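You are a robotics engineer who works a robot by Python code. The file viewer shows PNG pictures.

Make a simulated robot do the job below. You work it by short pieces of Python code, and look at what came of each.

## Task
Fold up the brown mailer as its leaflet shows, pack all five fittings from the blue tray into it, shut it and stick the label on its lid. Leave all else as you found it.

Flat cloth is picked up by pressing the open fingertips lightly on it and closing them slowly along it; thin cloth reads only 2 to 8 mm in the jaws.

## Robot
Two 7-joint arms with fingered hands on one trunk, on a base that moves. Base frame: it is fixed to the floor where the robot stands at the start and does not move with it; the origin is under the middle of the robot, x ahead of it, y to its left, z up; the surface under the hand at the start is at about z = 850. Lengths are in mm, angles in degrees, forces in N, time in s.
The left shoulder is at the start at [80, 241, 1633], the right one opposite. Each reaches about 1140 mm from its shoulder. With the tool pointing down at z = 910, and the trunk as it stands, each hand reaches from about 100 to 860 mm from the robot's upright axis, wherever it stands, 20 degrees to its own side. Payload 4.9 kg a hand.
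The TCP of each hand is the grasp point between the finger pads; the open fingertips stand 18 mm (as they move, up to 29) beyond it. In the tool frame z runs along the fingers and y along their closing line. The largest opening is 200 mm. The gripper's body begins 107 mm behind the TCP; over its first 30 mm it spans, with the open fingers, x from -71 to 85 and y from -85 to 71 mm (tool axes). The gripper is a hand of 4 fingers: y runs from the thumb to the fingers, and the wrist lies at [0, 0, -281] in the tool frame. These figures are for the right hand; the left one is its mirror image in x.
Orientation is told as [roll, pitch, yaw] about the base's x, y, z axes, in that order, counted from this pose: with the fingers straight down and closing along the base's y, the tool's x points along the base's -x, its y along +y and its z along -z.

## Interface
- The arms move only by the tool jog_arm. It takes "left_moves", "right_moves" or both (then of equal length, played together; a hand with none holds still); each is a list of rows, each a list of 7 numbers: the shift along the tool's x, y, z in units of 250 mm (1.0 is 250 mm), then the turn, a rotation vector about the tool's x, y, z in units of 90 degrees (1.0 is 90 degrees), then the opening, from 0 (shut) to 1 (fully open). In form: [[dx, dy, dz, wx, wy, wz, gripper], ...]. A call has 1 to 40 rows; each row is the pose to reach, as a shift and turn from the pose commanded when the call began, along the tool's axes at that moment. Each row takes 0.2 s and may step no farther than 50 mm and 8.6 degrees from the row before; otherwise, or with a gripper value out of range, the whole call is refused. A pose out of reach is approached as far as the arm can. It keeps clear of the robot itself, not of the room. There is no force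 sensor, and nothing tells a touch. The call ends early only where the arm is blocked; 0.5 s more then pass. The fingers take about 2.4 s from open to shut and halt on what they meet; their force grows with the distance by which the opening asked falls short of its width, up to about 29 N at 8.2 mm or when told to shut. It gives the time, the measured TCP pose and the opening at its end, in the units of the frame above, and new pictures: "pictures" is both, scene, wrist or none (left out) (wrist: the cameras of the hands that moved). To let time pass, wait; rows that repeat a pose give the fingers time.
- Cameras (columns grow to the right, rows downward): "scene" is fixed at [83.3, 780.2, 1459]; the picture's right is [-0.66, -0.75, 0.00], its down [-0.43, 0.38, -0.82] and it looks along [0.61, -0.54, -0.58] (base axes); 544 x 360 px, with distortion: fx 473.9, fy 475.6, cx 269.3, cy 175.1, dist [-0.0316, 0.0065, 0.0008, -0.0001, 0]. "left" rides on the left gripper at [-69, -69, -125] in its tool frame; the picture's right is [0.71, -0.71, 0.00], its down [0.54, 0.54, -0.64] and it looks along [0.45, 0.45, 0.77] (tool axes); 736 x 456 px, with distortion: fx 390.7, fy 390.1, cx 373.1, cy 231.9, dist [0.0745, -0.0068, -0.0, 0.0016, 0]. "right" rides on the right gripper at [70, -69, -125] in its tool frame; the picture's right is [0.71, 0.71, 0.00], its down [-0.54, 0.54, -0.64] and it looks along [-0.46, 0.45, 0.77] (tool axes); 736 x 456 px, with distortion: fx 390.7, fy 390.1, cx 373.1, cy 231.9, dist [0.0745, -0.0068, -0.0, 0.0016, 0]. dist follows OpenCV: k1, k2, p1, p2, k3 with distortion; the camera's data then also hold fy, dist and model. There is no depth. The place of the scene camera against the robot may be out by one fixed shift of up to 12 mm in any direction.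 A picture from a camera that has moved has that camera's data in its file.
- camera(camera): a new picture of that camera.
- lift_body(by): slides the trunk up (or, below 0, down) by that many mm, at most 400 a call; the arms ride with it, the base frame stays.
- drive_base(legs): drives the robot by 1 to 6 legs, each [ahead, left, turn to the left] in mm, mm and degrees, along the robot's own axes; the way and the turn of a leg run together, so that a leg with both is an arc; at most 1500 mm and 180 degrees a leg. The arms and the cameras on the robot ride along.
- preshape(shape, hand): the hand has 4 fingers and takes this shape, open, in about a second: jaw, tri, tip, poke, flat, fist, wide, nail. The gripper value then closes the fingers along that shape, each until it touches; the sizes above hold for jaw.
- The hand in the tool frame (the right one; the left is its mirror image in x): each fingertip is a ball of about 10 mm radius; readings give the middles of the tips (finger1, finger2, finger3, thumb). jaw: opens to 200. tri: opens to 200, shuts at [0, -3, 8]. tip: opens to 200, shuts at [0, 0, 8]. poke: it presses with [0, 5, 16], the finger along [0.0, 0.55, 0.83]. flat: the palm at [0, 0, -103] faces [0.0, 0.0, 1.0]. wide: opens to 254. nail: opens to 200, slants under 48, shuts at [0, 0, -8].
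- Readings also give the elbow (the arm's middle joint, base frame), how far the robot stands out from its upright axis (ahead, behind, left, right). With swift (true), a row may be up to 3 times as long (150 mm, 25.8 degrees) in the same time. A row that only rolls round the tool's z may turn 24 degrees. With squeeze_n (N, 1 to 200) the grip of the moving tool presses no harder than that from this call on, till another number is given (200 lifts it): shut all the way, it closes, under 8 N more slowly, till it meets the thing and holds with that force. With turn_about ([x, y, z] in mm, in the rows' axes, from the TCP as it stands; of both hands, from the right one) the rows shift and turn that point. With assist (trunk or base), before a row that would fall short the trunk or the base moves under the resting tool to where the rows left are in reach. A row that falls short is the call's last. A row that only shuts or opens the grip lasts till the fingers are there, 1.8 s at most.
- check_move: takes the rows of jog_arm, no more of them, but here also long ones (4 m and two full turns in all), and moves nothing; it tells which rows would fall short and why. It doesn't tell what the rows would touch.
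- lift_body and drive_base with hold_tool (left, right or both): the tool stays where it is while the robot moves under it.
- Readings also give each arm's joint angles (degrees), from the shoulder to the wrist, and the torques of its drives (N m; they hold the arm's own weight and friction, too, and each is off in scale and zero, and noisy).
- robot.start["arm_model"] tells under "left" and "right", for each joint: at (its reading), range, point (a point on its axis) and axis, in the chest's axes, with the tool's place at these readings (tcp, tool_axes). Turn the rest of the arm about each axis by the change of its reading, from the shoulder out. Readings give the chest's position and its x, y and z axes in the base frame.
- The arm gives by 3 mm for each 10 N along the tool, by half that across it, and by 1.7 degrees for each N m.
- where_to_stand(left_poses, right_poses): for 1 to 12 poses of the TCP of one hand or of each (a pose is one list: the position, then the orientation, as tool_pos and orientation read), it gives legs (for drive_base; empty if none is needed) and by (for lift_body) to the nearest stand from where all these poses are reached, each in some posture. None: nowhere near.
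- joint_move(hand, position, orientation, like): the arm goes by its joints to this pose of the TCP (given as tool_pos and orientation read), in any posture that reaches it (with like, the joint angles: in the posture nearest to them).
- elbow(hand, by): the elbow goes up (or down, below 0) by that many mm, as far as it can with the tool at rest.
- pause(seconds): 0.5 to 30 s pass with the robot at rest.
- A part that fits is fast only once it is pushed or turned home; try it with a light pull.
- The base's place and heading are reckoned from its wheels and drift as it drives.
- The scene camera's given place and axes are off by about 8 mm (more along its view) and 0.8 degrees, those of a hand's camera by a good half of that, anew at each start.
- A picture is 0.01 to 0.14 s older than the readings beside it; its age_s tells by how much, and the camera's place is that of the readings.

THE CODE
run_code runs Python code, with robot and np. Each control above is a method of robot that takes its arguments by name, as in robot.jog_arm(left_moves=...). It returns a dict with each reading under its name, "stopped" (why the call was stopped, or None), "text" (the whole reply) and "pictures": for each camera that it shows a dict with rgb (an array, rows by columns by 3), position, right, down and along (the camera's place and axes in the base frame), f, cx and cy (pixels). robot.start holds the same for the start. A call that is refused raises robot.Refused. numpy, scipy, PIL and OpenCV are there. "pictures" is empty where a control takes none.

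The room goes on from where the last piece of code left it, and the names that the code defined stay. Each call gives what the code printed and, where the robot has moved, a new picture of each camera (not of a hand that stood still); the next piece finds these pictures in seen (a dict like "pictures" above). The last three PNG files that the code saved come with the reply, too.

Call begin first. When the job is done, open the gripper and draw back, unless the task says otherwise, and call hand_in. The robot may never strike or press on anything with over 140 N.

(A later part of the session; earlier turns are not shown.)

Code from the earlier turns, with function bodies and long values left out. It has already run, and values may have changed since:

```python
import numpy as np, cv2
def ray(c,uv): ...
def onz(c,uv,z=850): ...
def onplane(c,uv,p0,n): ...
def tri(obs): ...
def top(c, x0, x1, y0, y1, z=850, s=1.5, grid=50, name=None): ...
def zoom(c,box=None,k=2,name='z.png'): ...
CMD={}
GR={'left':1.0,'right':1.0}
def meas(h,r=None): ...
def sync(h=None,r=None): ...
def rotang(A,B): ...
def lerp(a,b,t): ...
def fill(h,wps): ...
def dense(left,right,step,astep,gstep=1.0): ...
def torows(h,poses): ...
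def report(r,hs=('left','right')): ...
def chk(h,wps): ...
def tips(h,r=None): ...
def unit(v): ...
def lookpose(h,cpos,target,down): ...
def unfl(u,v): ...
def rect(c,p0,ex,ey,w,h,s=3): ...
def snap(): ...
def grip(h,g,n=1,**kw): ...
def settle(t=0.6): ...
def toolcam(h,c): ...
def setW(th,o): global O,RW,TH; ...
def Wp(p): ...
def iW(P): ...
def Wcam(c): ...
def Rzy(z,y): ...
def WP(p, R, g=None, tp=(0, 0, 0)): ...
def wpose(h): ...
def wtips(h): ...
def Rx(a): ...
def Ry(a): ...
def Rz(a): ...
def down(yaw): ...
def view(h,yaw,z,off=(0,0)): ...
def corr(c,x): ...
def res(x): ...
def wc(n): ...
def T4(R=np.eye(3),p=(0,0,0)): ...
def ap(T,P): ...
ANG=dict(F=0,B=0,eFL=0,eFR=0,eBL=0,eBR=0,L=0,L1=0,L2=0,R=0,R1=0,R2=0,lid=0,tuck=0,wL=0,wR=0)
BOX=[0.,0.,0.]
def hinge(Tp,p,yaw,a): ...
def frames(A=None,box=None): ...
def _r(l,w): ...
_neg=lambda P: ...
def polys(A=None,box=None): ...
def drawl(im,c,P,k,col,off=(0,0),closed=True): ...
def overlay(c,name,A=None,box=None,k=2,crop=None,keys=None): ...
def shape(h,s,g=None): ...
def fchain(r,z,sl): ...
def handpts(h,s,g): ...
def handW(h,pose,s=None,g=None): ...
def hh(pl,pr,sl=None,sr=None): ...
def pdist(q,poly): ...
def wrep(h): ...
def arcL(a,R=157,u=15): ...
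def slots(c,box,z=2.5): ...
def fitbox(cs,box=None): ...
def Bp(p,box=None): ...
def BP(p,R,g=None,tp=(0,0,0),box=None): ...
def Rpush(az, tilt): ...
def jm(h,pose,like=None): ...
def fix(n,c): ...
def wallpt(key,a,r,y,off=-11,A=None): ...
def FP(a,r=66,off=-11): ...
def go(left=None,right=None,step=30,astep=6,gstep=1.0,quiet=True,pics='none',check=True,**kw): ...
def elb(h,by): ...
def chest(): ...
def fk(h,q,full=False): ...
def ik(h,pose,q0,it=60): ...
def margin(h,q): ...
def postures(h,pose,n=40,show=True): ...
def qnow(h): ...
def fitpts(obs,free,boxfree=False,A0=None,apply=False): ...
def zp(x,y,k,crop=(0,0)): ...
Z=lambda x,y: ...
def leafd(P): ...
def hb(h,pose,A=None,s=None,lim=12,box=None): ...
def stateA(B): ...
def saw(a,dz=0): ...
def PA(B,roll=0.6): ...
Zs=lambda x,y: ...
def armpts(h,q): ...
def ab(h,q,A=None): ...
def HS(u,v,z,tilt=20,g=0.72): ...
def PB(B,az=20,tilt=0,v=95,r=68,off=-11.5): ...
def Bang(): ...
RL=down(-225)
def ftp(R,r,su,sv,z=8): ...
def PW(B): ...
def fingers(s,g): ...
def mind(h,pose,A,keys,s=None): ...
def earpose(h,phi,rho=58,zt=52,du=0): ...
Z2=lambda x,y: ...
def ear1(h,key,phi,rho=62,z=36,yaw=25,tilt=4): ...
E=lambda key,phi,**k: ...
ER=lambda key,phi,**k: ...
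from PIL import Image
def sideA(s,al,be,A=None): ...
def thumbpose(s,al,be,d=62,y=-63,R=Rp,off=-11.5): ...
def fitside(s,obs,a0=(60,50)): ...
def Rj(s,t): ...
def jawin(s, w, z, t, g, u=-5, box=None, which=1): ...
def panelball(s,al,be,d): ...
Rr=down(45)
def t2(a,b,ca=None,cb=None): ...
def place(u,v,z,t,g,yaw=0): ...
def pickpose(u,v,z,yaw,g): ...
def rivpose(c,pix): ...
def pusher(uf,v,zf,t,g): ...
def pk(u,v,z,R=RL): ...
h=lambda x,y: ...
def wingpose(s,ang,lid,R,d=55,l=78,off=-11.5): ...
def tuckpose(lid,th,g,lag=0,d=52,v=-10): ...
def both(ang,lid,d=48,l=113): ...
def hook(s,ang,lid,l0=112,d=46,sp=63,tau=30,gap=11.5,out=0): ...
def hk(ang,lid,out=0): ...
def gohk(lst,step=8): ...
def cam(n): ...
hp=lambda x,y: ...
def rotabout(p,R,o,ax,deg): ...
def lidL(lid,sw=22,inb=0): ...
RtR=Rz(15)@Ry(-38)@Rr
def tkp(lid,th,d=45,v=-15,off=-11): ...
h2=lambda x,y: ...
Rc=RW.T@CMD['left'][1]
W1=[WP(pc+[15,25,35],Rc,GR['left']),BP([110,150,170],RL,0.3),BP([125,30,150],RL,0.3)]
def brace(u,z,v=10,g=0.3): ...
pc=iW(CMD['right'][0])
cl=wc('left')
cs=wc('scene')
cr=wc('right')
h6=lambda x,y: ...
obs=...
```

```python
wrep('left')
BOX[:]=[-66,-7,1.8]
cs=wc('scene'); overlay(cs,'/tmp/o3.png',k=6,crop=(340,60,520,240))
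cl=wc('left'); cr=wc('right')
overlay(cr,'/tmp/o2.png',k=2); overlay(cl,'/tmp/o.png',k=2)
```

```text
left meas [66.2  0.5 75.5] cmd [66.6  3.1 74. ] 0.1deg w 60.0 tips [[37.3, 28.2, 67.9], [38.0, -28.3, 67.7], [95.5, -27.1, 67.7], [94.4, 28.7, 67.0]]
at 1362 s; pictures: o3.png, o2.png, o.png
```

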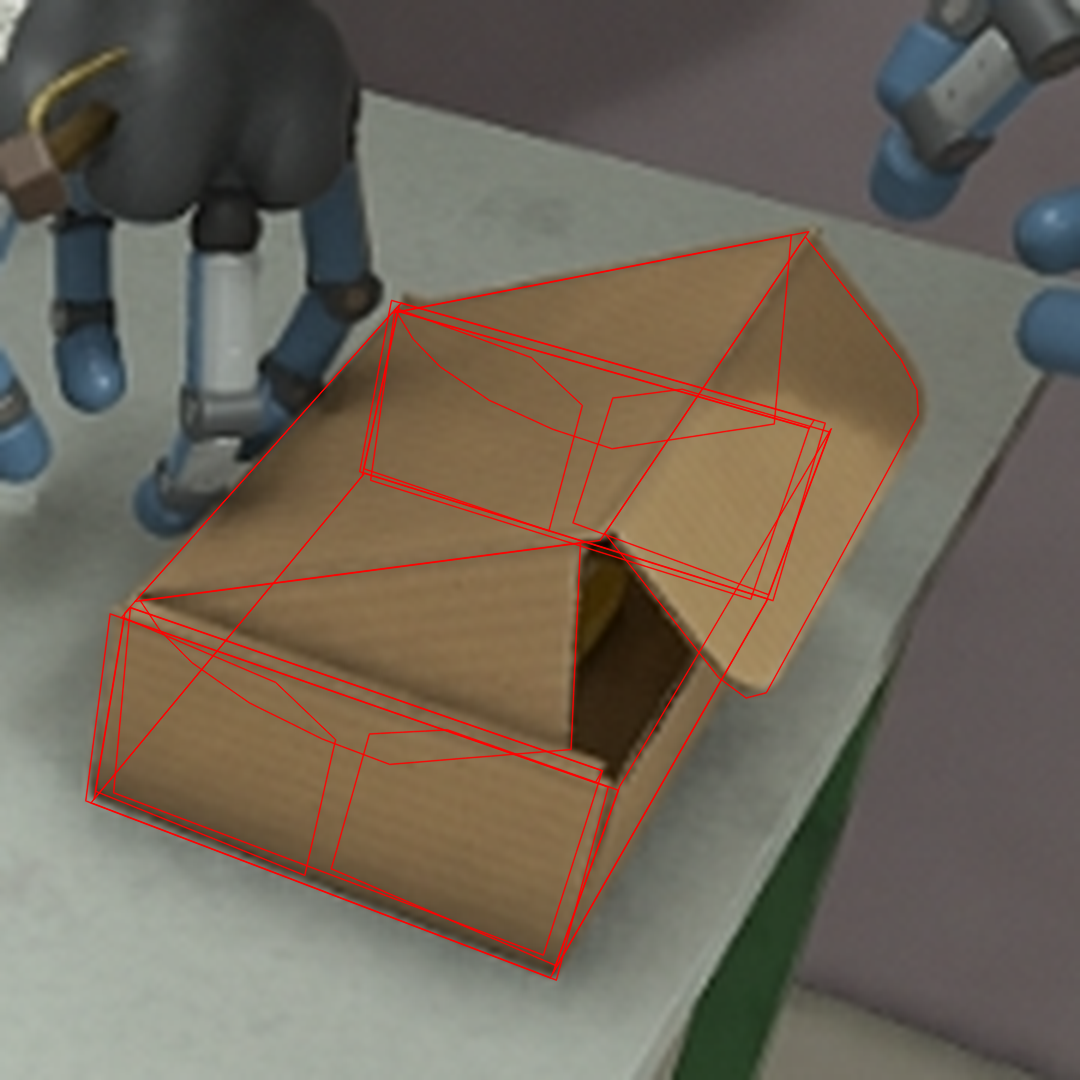

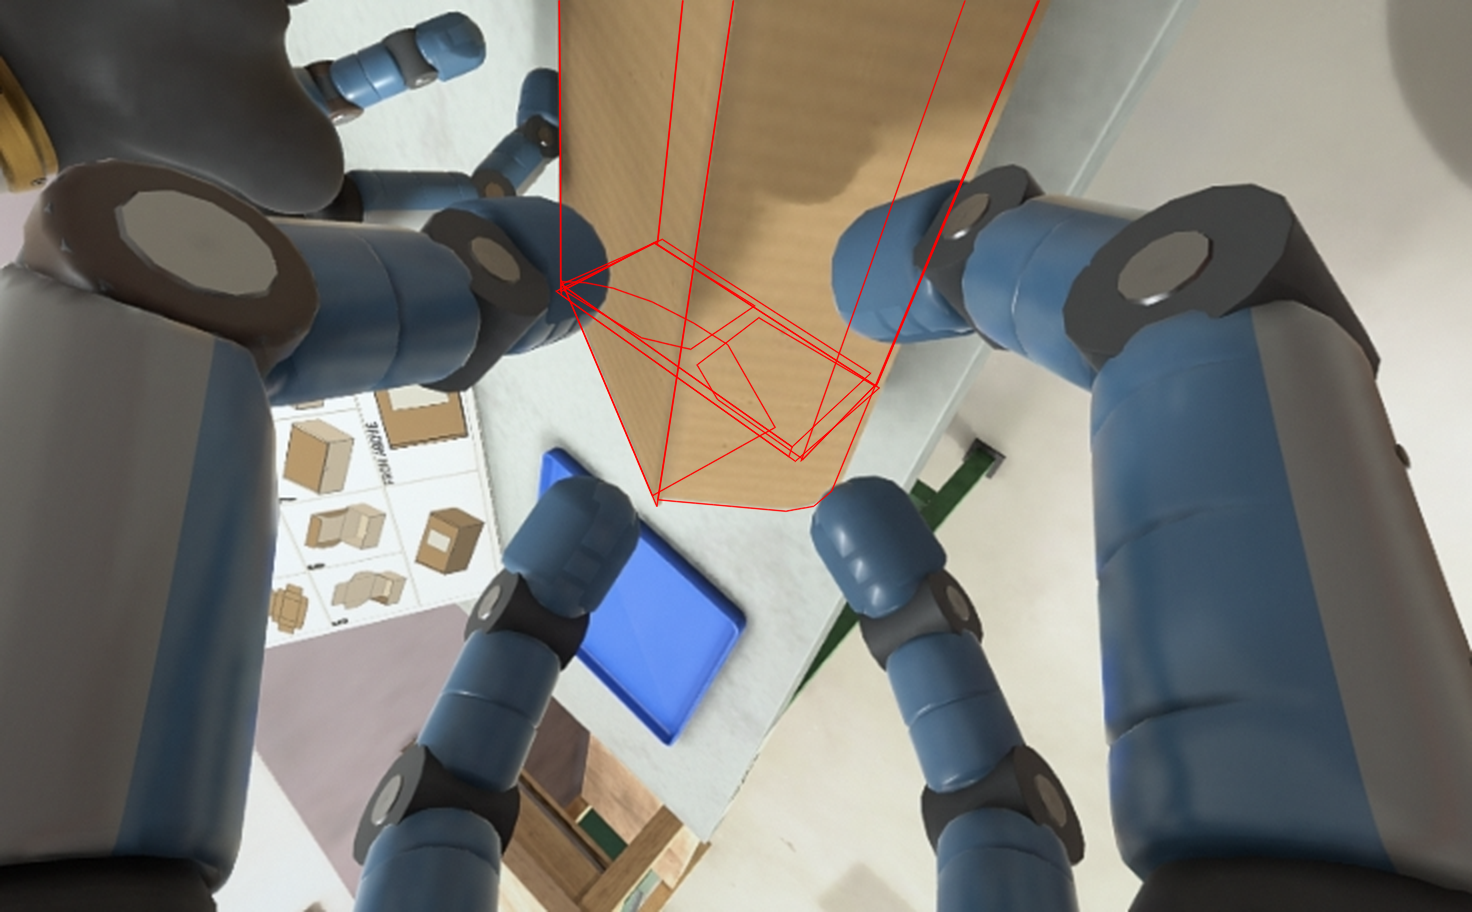

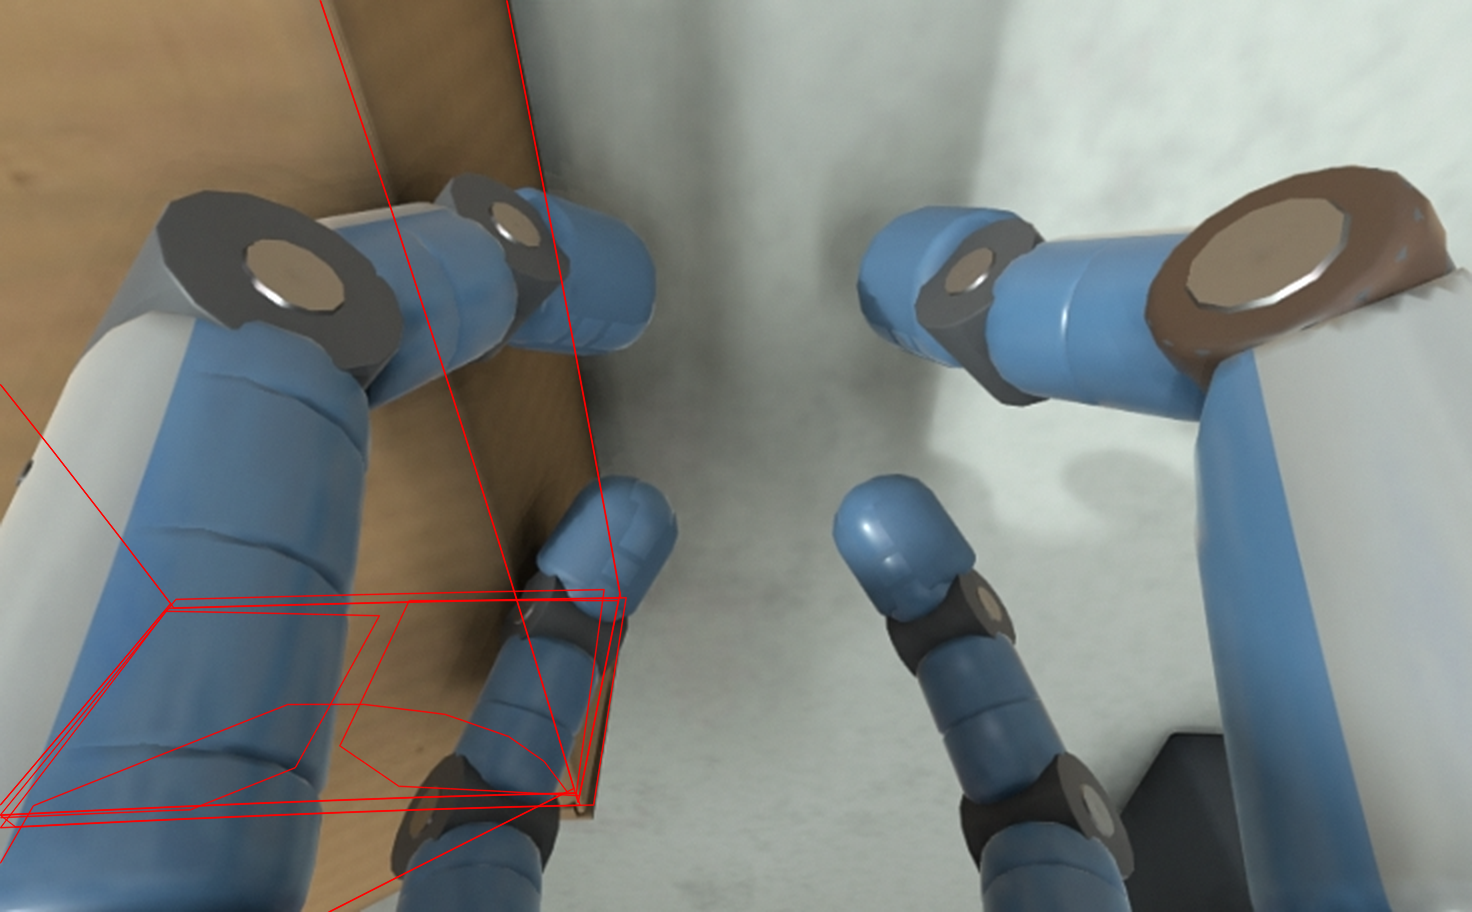

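```python
ANG.update(lid=60.3,tuck=67)
SP=61.4
def vee(lid,th,d=46,v=-5,off=-11.0,dl=0):
    A=dict(ANG,lid=lid,tuck=th); T=frames(A); ex,ey,ez=T['lid'][:3,:3].T
    pf=ap(T['tuck'],[d,v,off]); e=(-22*ex-57.6*ez); e/=np.linalg.norm(e)
    t=np.degrees(np.arctan2(e[2],np.hypot(e[0],e[1])))+dl
    R=Rz(BOX[2])@Ry(-t)@Rr; e=Rz(BOX[2])@Ry(-t)@np.array([1,0,0.])
    return WP(pf+e*SP/2,R,0.334,(0,0,8)),A,pf,t
VS=[(59,66),(59,76),(59,86),(59,96),(59,107),(63,107),(67,106)]
for l,t in VS:
    q,A,p,tt=vee(l,t); print(l,t,p.round(0),round(tt),hb('right',q,A,'jaw'),hh(CMD['left']+(GR['left'],),q,'jaw','jaw'))
preV=[vee(59,66,off=-30)[0]]
print(hb('right',preV[0],None,'jaw'))
print(robot.check_move(right_moves=torows('right',preV+[vee(*x)[0] for x in VS]))['text'].split('\n')[0])
```

```text
59 66 [-169.  -15.  140.] 40 ['lid:f3.2 10', 'lid:f4.2 10', 'tuck:f1.2 0', 'tuck:f2.2 0', 'tuck:f3.2 10', 'tuck:f4.2 10'] (110, 'body', 'f3.2')
59 76 [-165.  -15.  133.] 40 ['lid:f3.2 4', 'lid:f4.2 4', 'tuck:f1.2 0', 'tuck:f2.2 0', 'tuck:f3.2 4', 'tuck:f4.2 4'] (107, 'body', 'f3.2')
59 86 [-160.  -15.  126.] 40 ['lid:f3.2 1', 'lid:f4.2 1', 'tuck:f1.2 0', 'tuck:f2.2 0', 'tuck:f3.2 3', 'tuck:f4.2 3'] (104, 'body', 'f3.2')
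59 96 [-154.  -15.  121.] 40 ['lid:f3.2 -1', 'lid:f4.2 -1', 'tuck:f1.2 0', 'tuck:f2.2 0', 'tuck:f3.2 7', 'tuck:f4.2 7'] (99, 'body', 'f3.2')
59 107 [-146.  -15.  116.] 40 ['lid:f3.2 -1', 'lid:f4.2 -1', 'tuck:f1.2 0', 'tuck:f2.2 0'] (94, 'body', 'f3.2')
63 107 [-148.  -15.  105.] 44 ['lid:f3.2 -1', 'lid:f4.2 -1', 'tuck:f1.2 0', 'tuck:f2.2 0'] (98, 'f2.0', 'f4.2')
67 106 [-150.  -15.   94.] 48 ['F:f1.2 3', 'F:f2.2 3', 'lid:f3.2 -1', 'lid:f4.2 -1', 'tuck:f1.2 0', 'tuck:f2.2 0', 'tuck:f3.2 12', 'tuck:f4.2 12'] (102, 'f2.0', 'f4.2')
[]
every row is in reach
at 1362 s; pictures: scene
```

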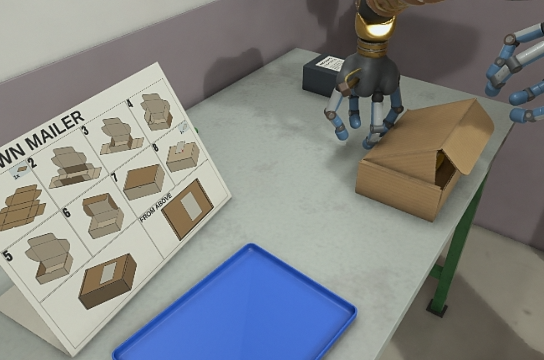

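```python
go(right=[vee(58,66,off=-30)[0]],step=15)
go(right=[vee(58,t)[0] for t in (66,76,86,96,107)],step=5); settle(.6); wrep('right'); wrep('left')
A=dict(ANG,lid=60,tuck=105)
cs=wc('scene'); overlay(cs,'/tmp/o3.png',A,k=6,crop=(340,60,520,240))
Image.fromarray(cs['rgb'][140:230,400:490]).resize((1080,1080),Image.LANCZOS).save('/tmp/o.png')
cr=wc('right'); overlay(cr,'/tmp/o2.png',A,k=2)
```

```text
right meas [-130.2  -14.2  143.4] cmd [-126.3  -13.9  144.4] 0.5deg w 67.2 tips [[-148.8, -45.7, 118.2], [-150.6, 16.1, 117.8], [-102.1, 17.4, 155.8], [-100.3, -44.0, 155.5]]
left meas [66.3  0.5 75.6] cmd [66.6  3.1 74. ] 0.3deg w 60.3 tips [[37.3, 28.1, 68.1], [38.9, -27.8, 67.6], [95.6, -27.0, 67.7], [94.4, 28.7, 67.1]]
at 1366 s; pictures: scene, right, o3.png, o.png, o2.png
```

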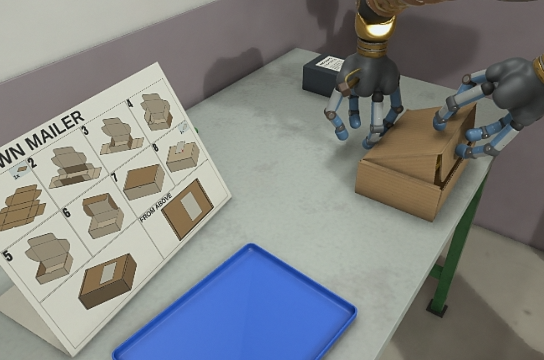

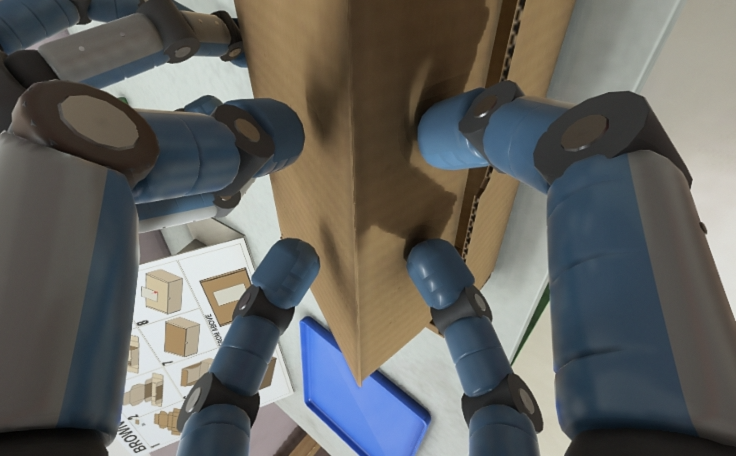

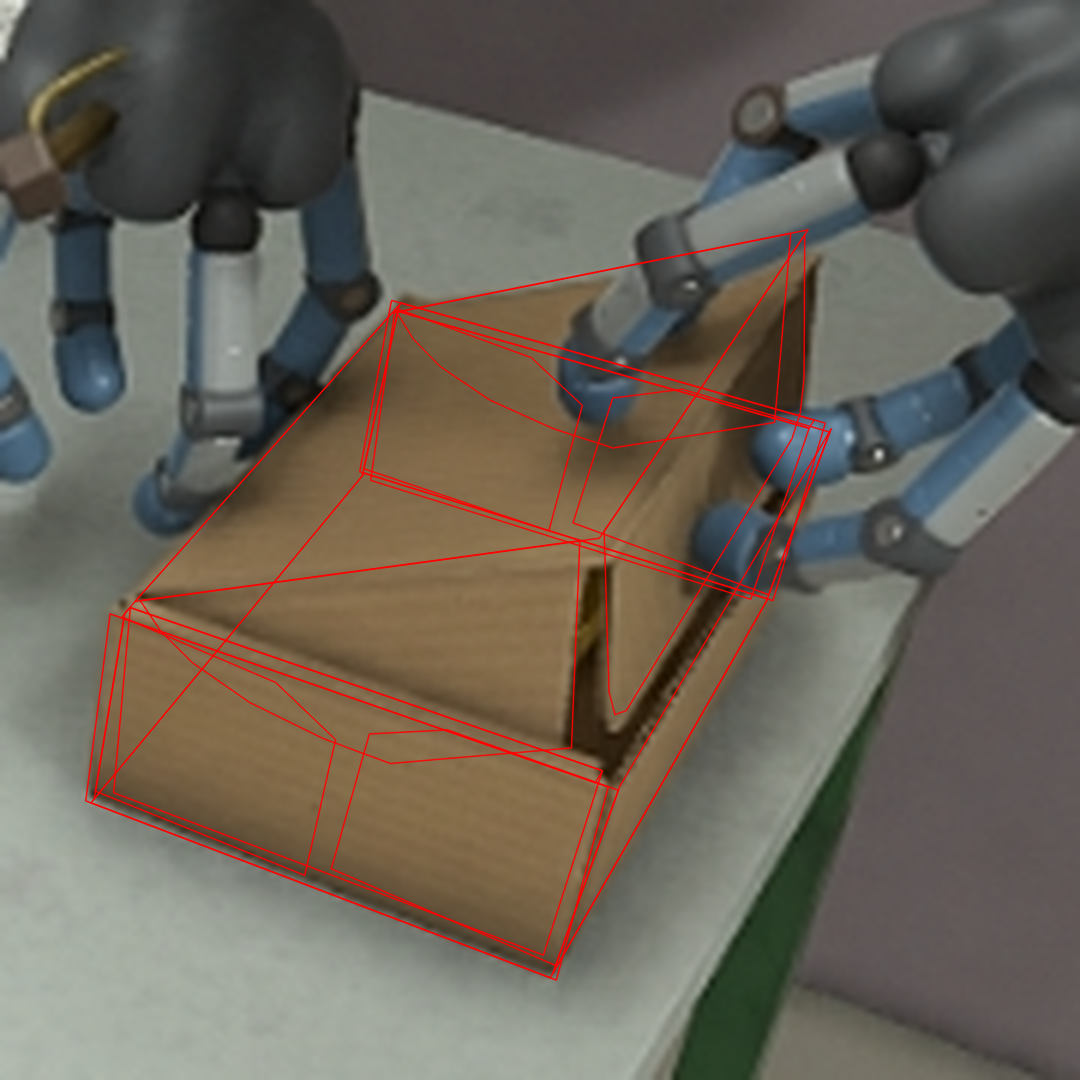

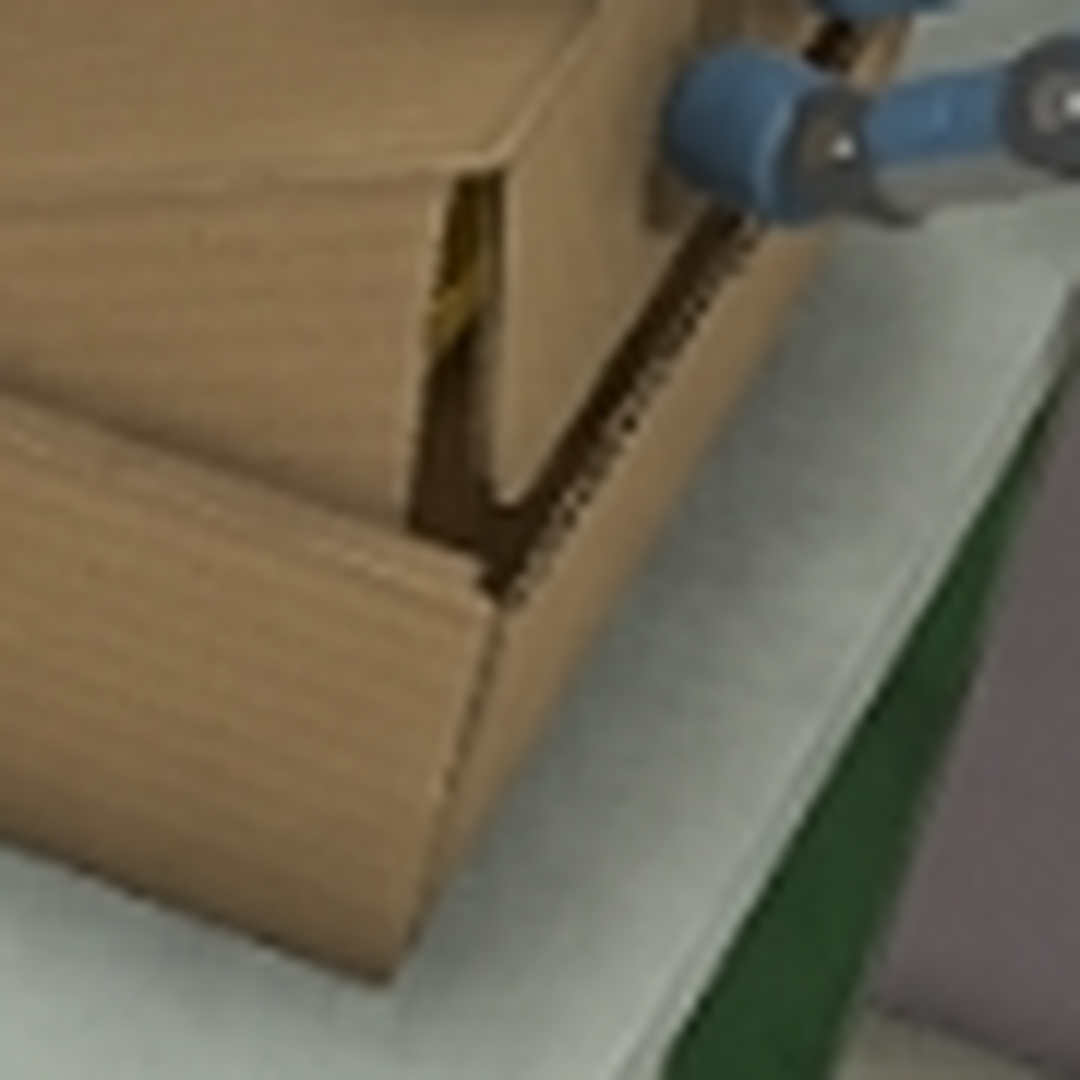

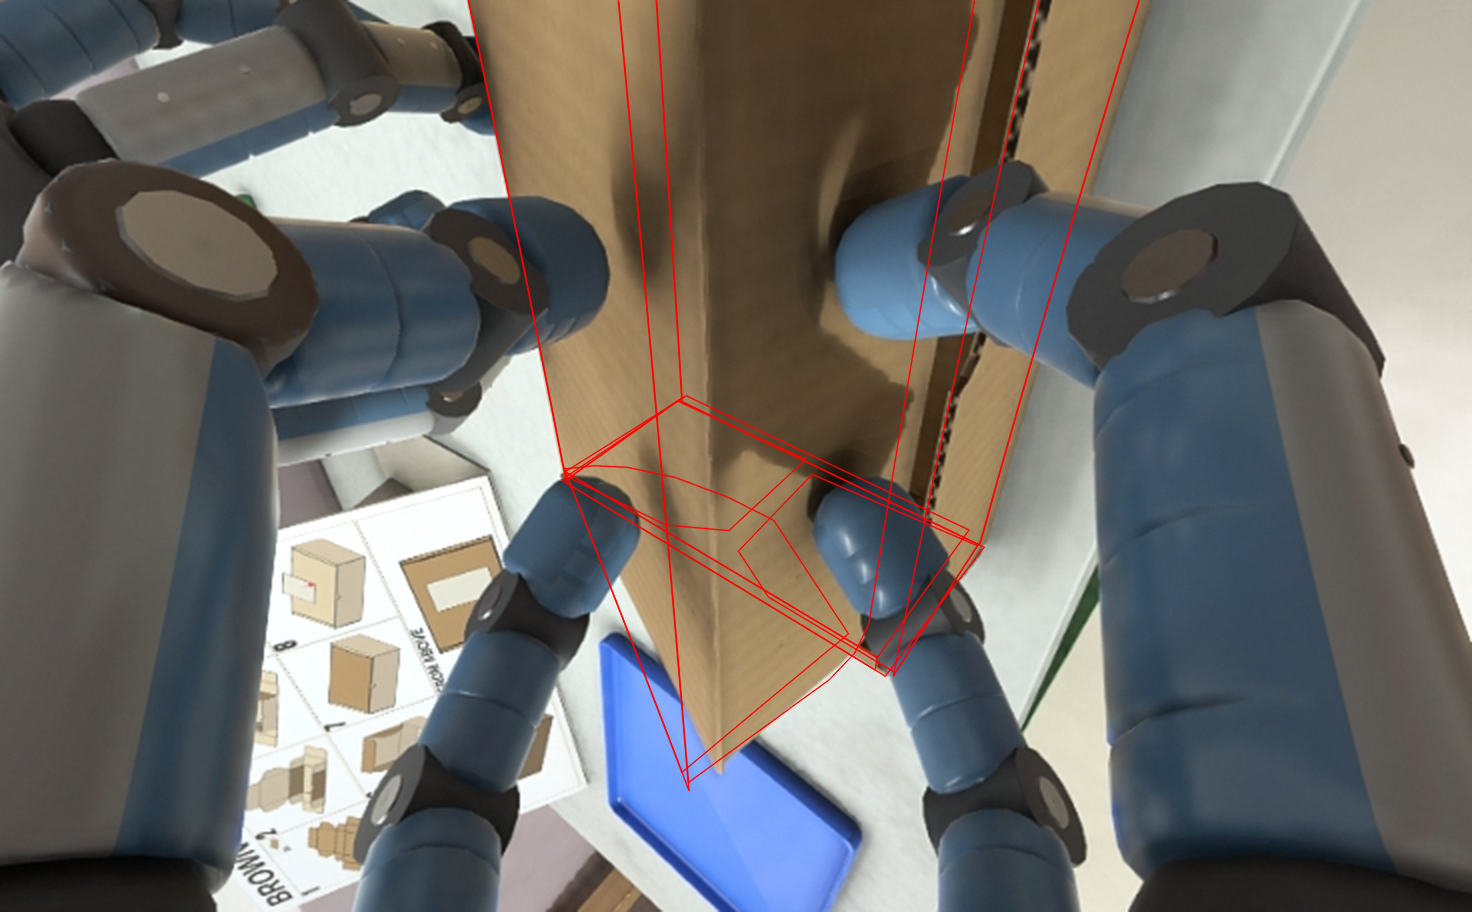

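```python
go(right=[vee(l,t)[0] for l,t in [(61,107),(64,107),(67.5,106)]],step=5); settle(.6); wrep('right')
A=dict(ANG,lid=68,tuck=103)
cs=wc('scene'); Image.fromarray(cs['rgb'][90:230,350:490]).resize((1120,1120),Image.LANCZOS).save('/tmp/o.png')
cr=wc('right'); overlay(cr,'/tmp/o2.png',A,k=2)
```

```text
right meas [-138.1  -14.9  117.4] cmd [-135.7  -14.2  120.8] 0.5deg w 66.9 tips [[-150.7, -46.0, 89.6], [-153.3, 14.9, 89.8], [-112.5, 16.7, 134.4], [-110.6, -44.7, 134.3]]
at 1369 s; pictures: scene, right, o.png, o2.png
```

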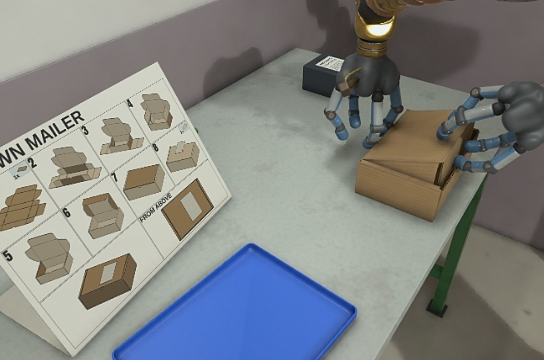

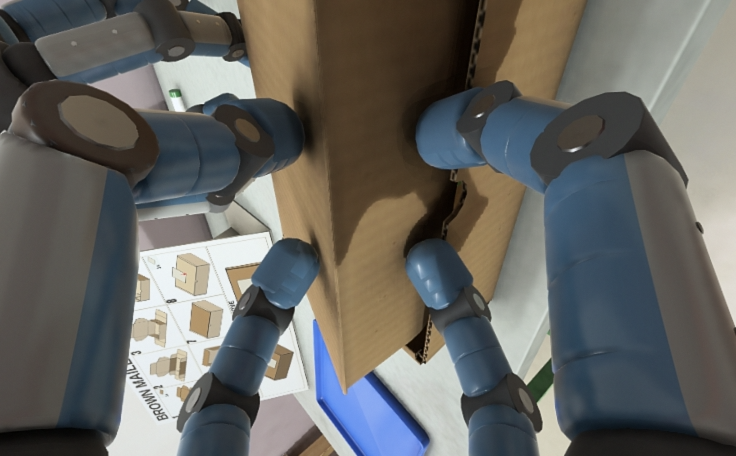

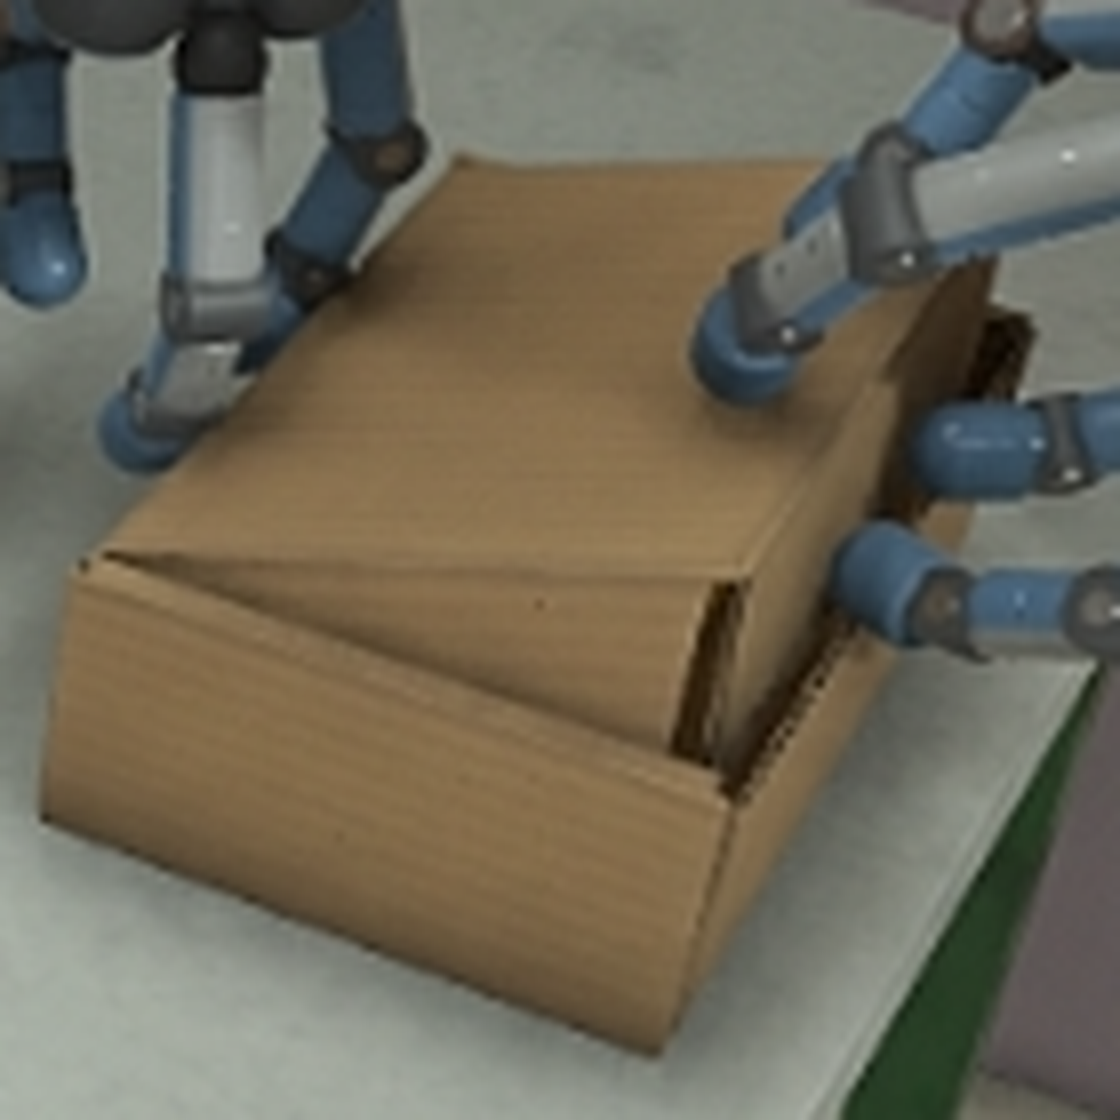

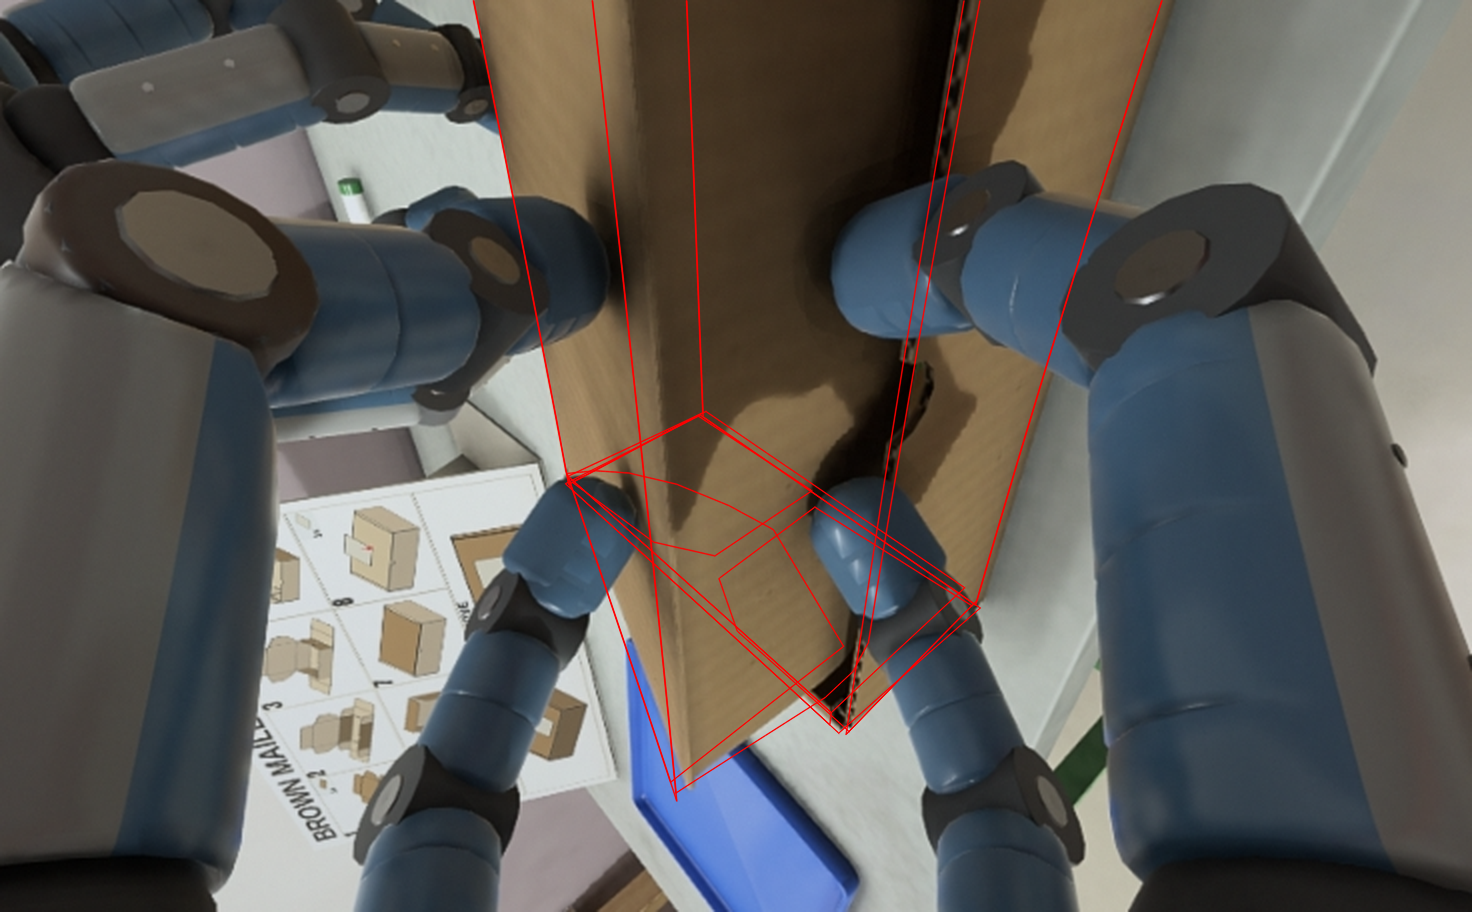

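```python
def lidpress(lid,t,l=140,off=-11.0,v=-5,dz=2.5):
    A=dict(ANG,lid=lid,tuck=100); pr=ap(frames(A)['lid'],[l,v,off])+[0,0,dz]
    e=Rz(BOX[2])@Ry(-t)@np.array([1,0,0.]); return WP(pr-e*SP/2,Rz(BOX[2])@Ry(-t)@Rr,0.334,(0,0,8)),A
LP=[(68.5,40,137),(69,30,138),(70,18,139),(72,8,140),(78,3,140),(84,0,140),(88,0,140)]
for l,t,ll in LP:
    q,A=lidpress(l,t,ll); print(l,t,hb('right',q,A,'jaw'),hh(CMD['left']+(GR['left'],),q,'jaw','jaw'))
```

```text
68.5 40 ['F:f1.2 11', 'F:f2.2 11', 'lid:f3.2 2', 'lid:f4.2 2', 'tuck:f1.2 5', 'tuck:f2.2 5'] (105, 'f2.0', 'f4.2')
69 30 ['lid:f3.2 2', 'lid:f4.2 2'] (106, 'f2.0', 'f4.2')
70 18 ['lid:f3.2 2', 'lid:f4.2 2'] (101, 'body', 'f3.0')
72 8 ['lid:f3.2 2', 'lid:f4.2 2', 'tuck:f3.2 11', 'tuck:f4.2 11'] (92, 'body', 'f3.0')
78 3 ['lid:f3.2 2', 'lid:f4.2 2', 'tuck:f3.2 12', 'tuck:f4.2 12'] (92, 'body', 'f3.0')
84 0 ['lid:f3.2 2', 'lid:f4.2 2', 'tuck:f3.2 12', 'tuck:f4.2 12'] (89, 'body', 'body')
88 0 ['lid:f3.2 2', 'lid:f4.2 2', 'tuck:f3.2 12', 'tuck:f4.2 12'] (88, 'body', 'body')
at 1369 s; pictures: none, as the robot has not moved
```

```python
go(right=[lidpress(l,t,ll)[0] for l,t,ll in LP],step=6,astep=4); settle(.6); wrep('right'); wrep('left')
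cs=wc('scene'); Image.fromarray(cs['rgb'][90:230,350:490]).resize((1120,1120),Image.LANCZOS).save('/tmp/o.png')
cr=wc('right'); overlay(cr,'/tmp/o2.png',dict(ANG,lid=88.5,tuck=90),k=2)
```

```text
right meas [-157.9  -15.8   99.9] cmd [-157.5  -14.9  103.2] 0.3deg w 66.6 tips [[-186.8, -47.2, 91.0], [-188.7, 13.8, 92.0], [-130.0, 16.9, 92.3], [-126.7, -45.6, 91.5]]
left meas [66.1  0.6 75.3] cmd [66.6  3.1 74. ] 0.1deg w 59.6 tips [[37.7, 28.6, 67.4], [37.6, -28.7, 66.8], [95.4, -26.9, 67.5], [94.3, 28.8, 66.8]]
at 1374 s; pictures: scene, right, o.png, o2.png
```

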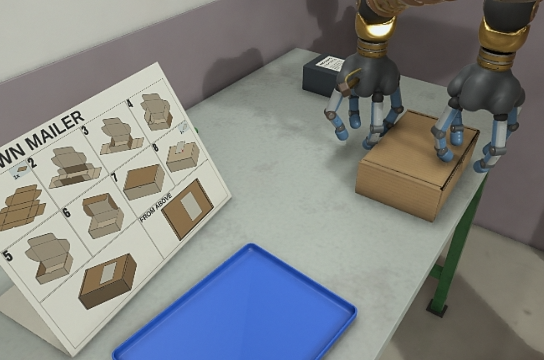

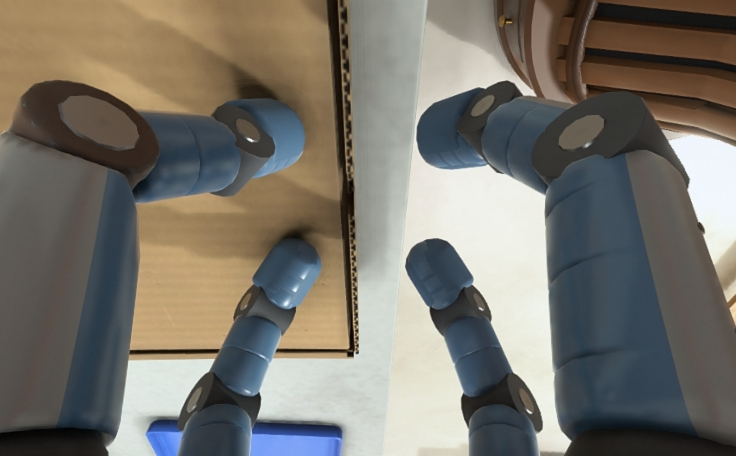

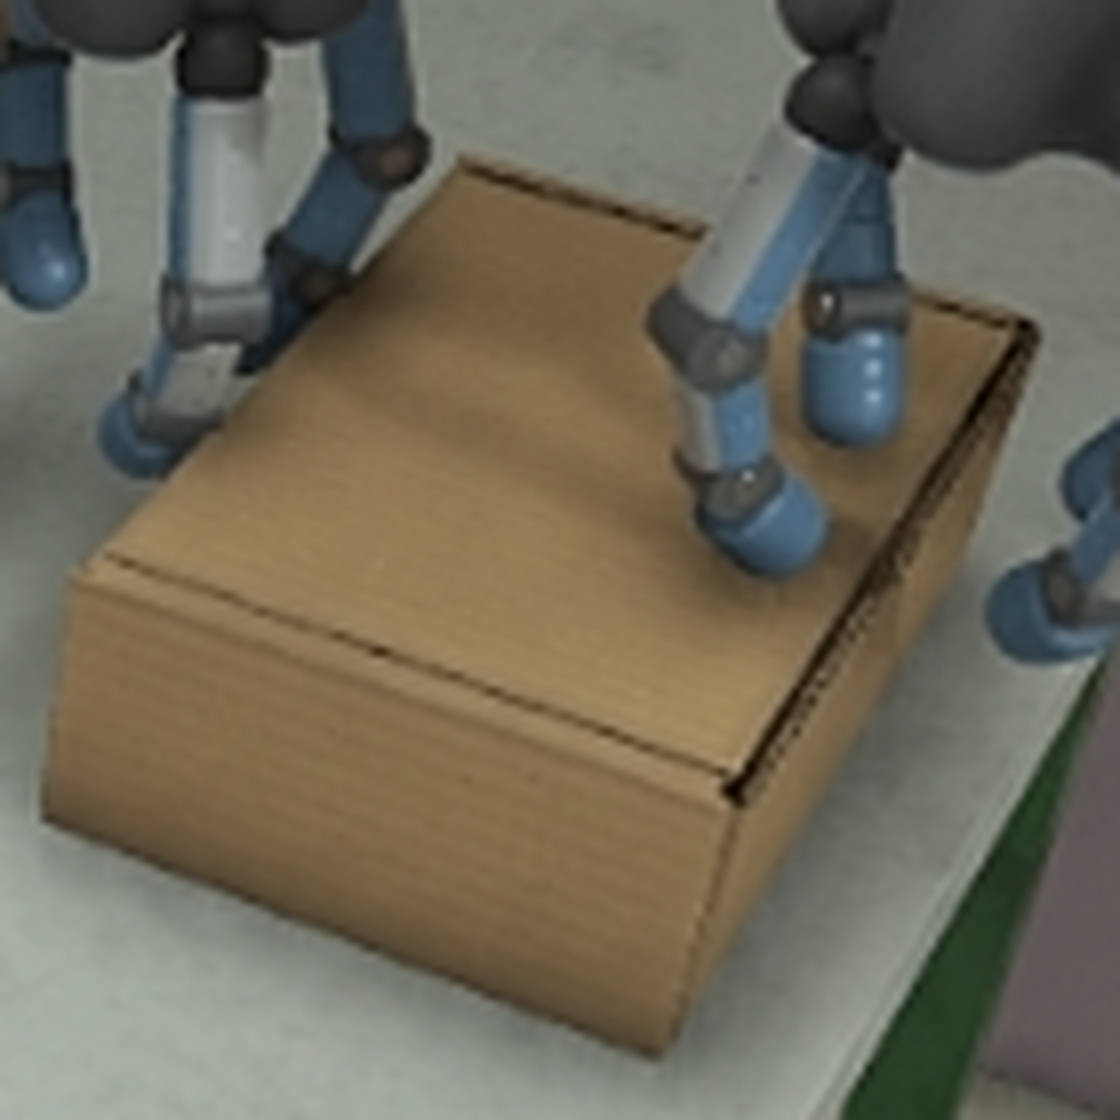

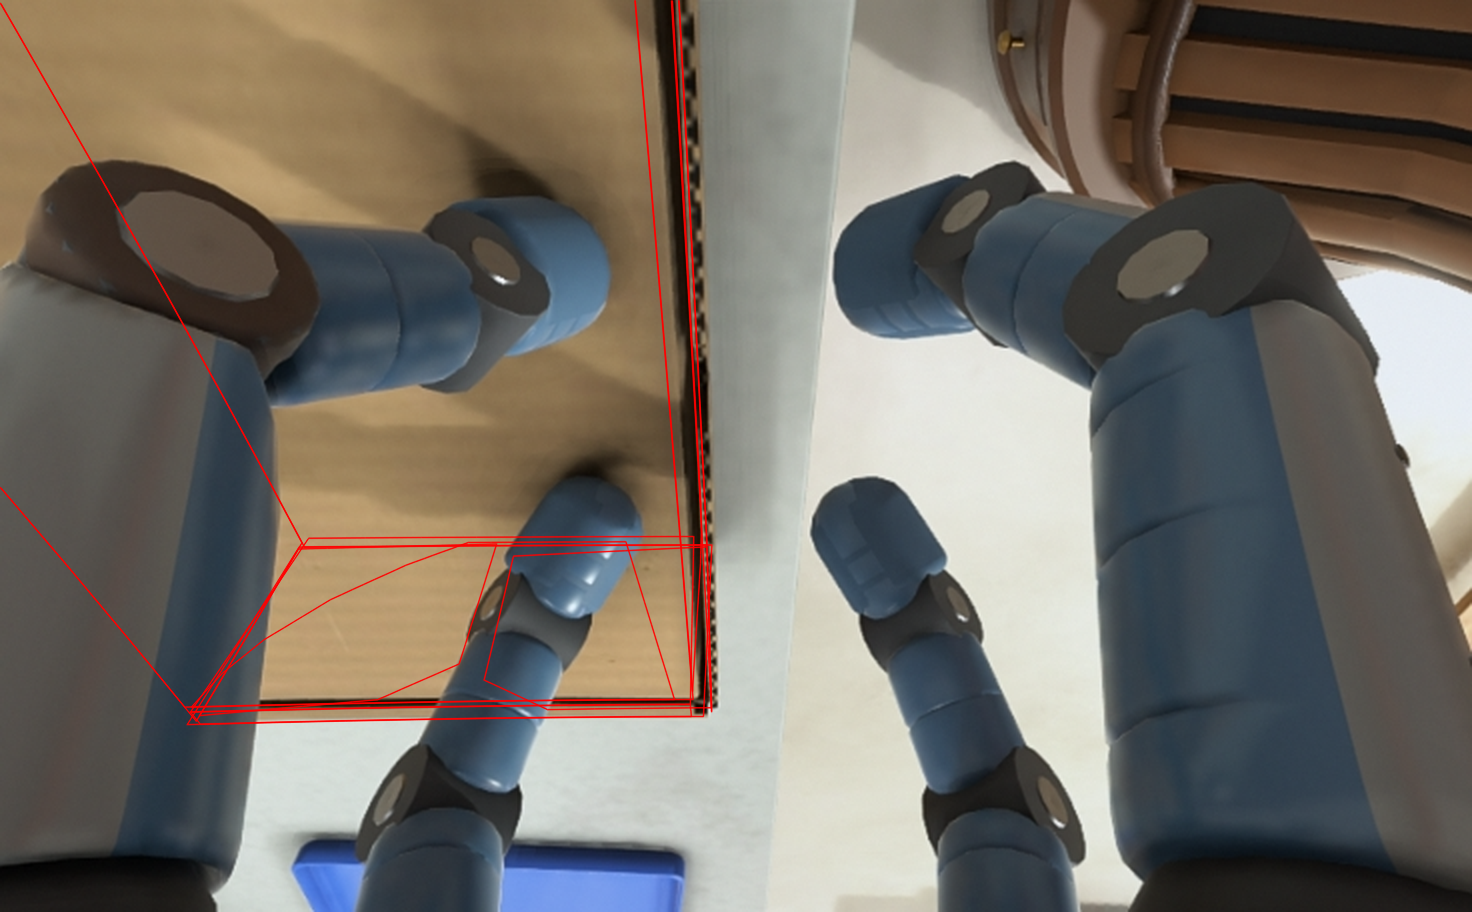

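```python
go(right=[lidpress(88,0,140,dz=-0.5)[0]],step=3); settle(1); wrep('right')
go(right=[lidpress(88,0,140,dz=40)[0]],step=8)
pc=iW(CMD['left'][0]); go(left=[WP(pc+[12,0,0],RL,0.3),WP(pc+[15,0,90],RL,0.3)],step=15)
go(left=[BP([0,330,190],Rx(-15)@RL,1.0)],right=[BP([0,-300,190],Rx(10)@Rr,1.0)]); settle(3)
ANG.update(lid=88.5,tuck=90)
cl=wc('left'); overlay(cl,'/tmp/o.png',k=4,crop=(220,120,540,400))
cr=wc('right'); overlay(cr,'/tmp/o2.png',k=4,crop=(200,130,520,410))
```

```text
right meas [-157.7  -15.5   97.4] cmd [-157.5  -14.9  100.2] 0.3deg w 66.2 tips [[-186.7, -46.9, 88.5], [-188.5, 14.0, 89.5], [-128.1, 15.8, 89.4], [-126.6, -45.4, 89.0]]
at 1386 s; pictures: scene, right, left, o.png, o2.png
```

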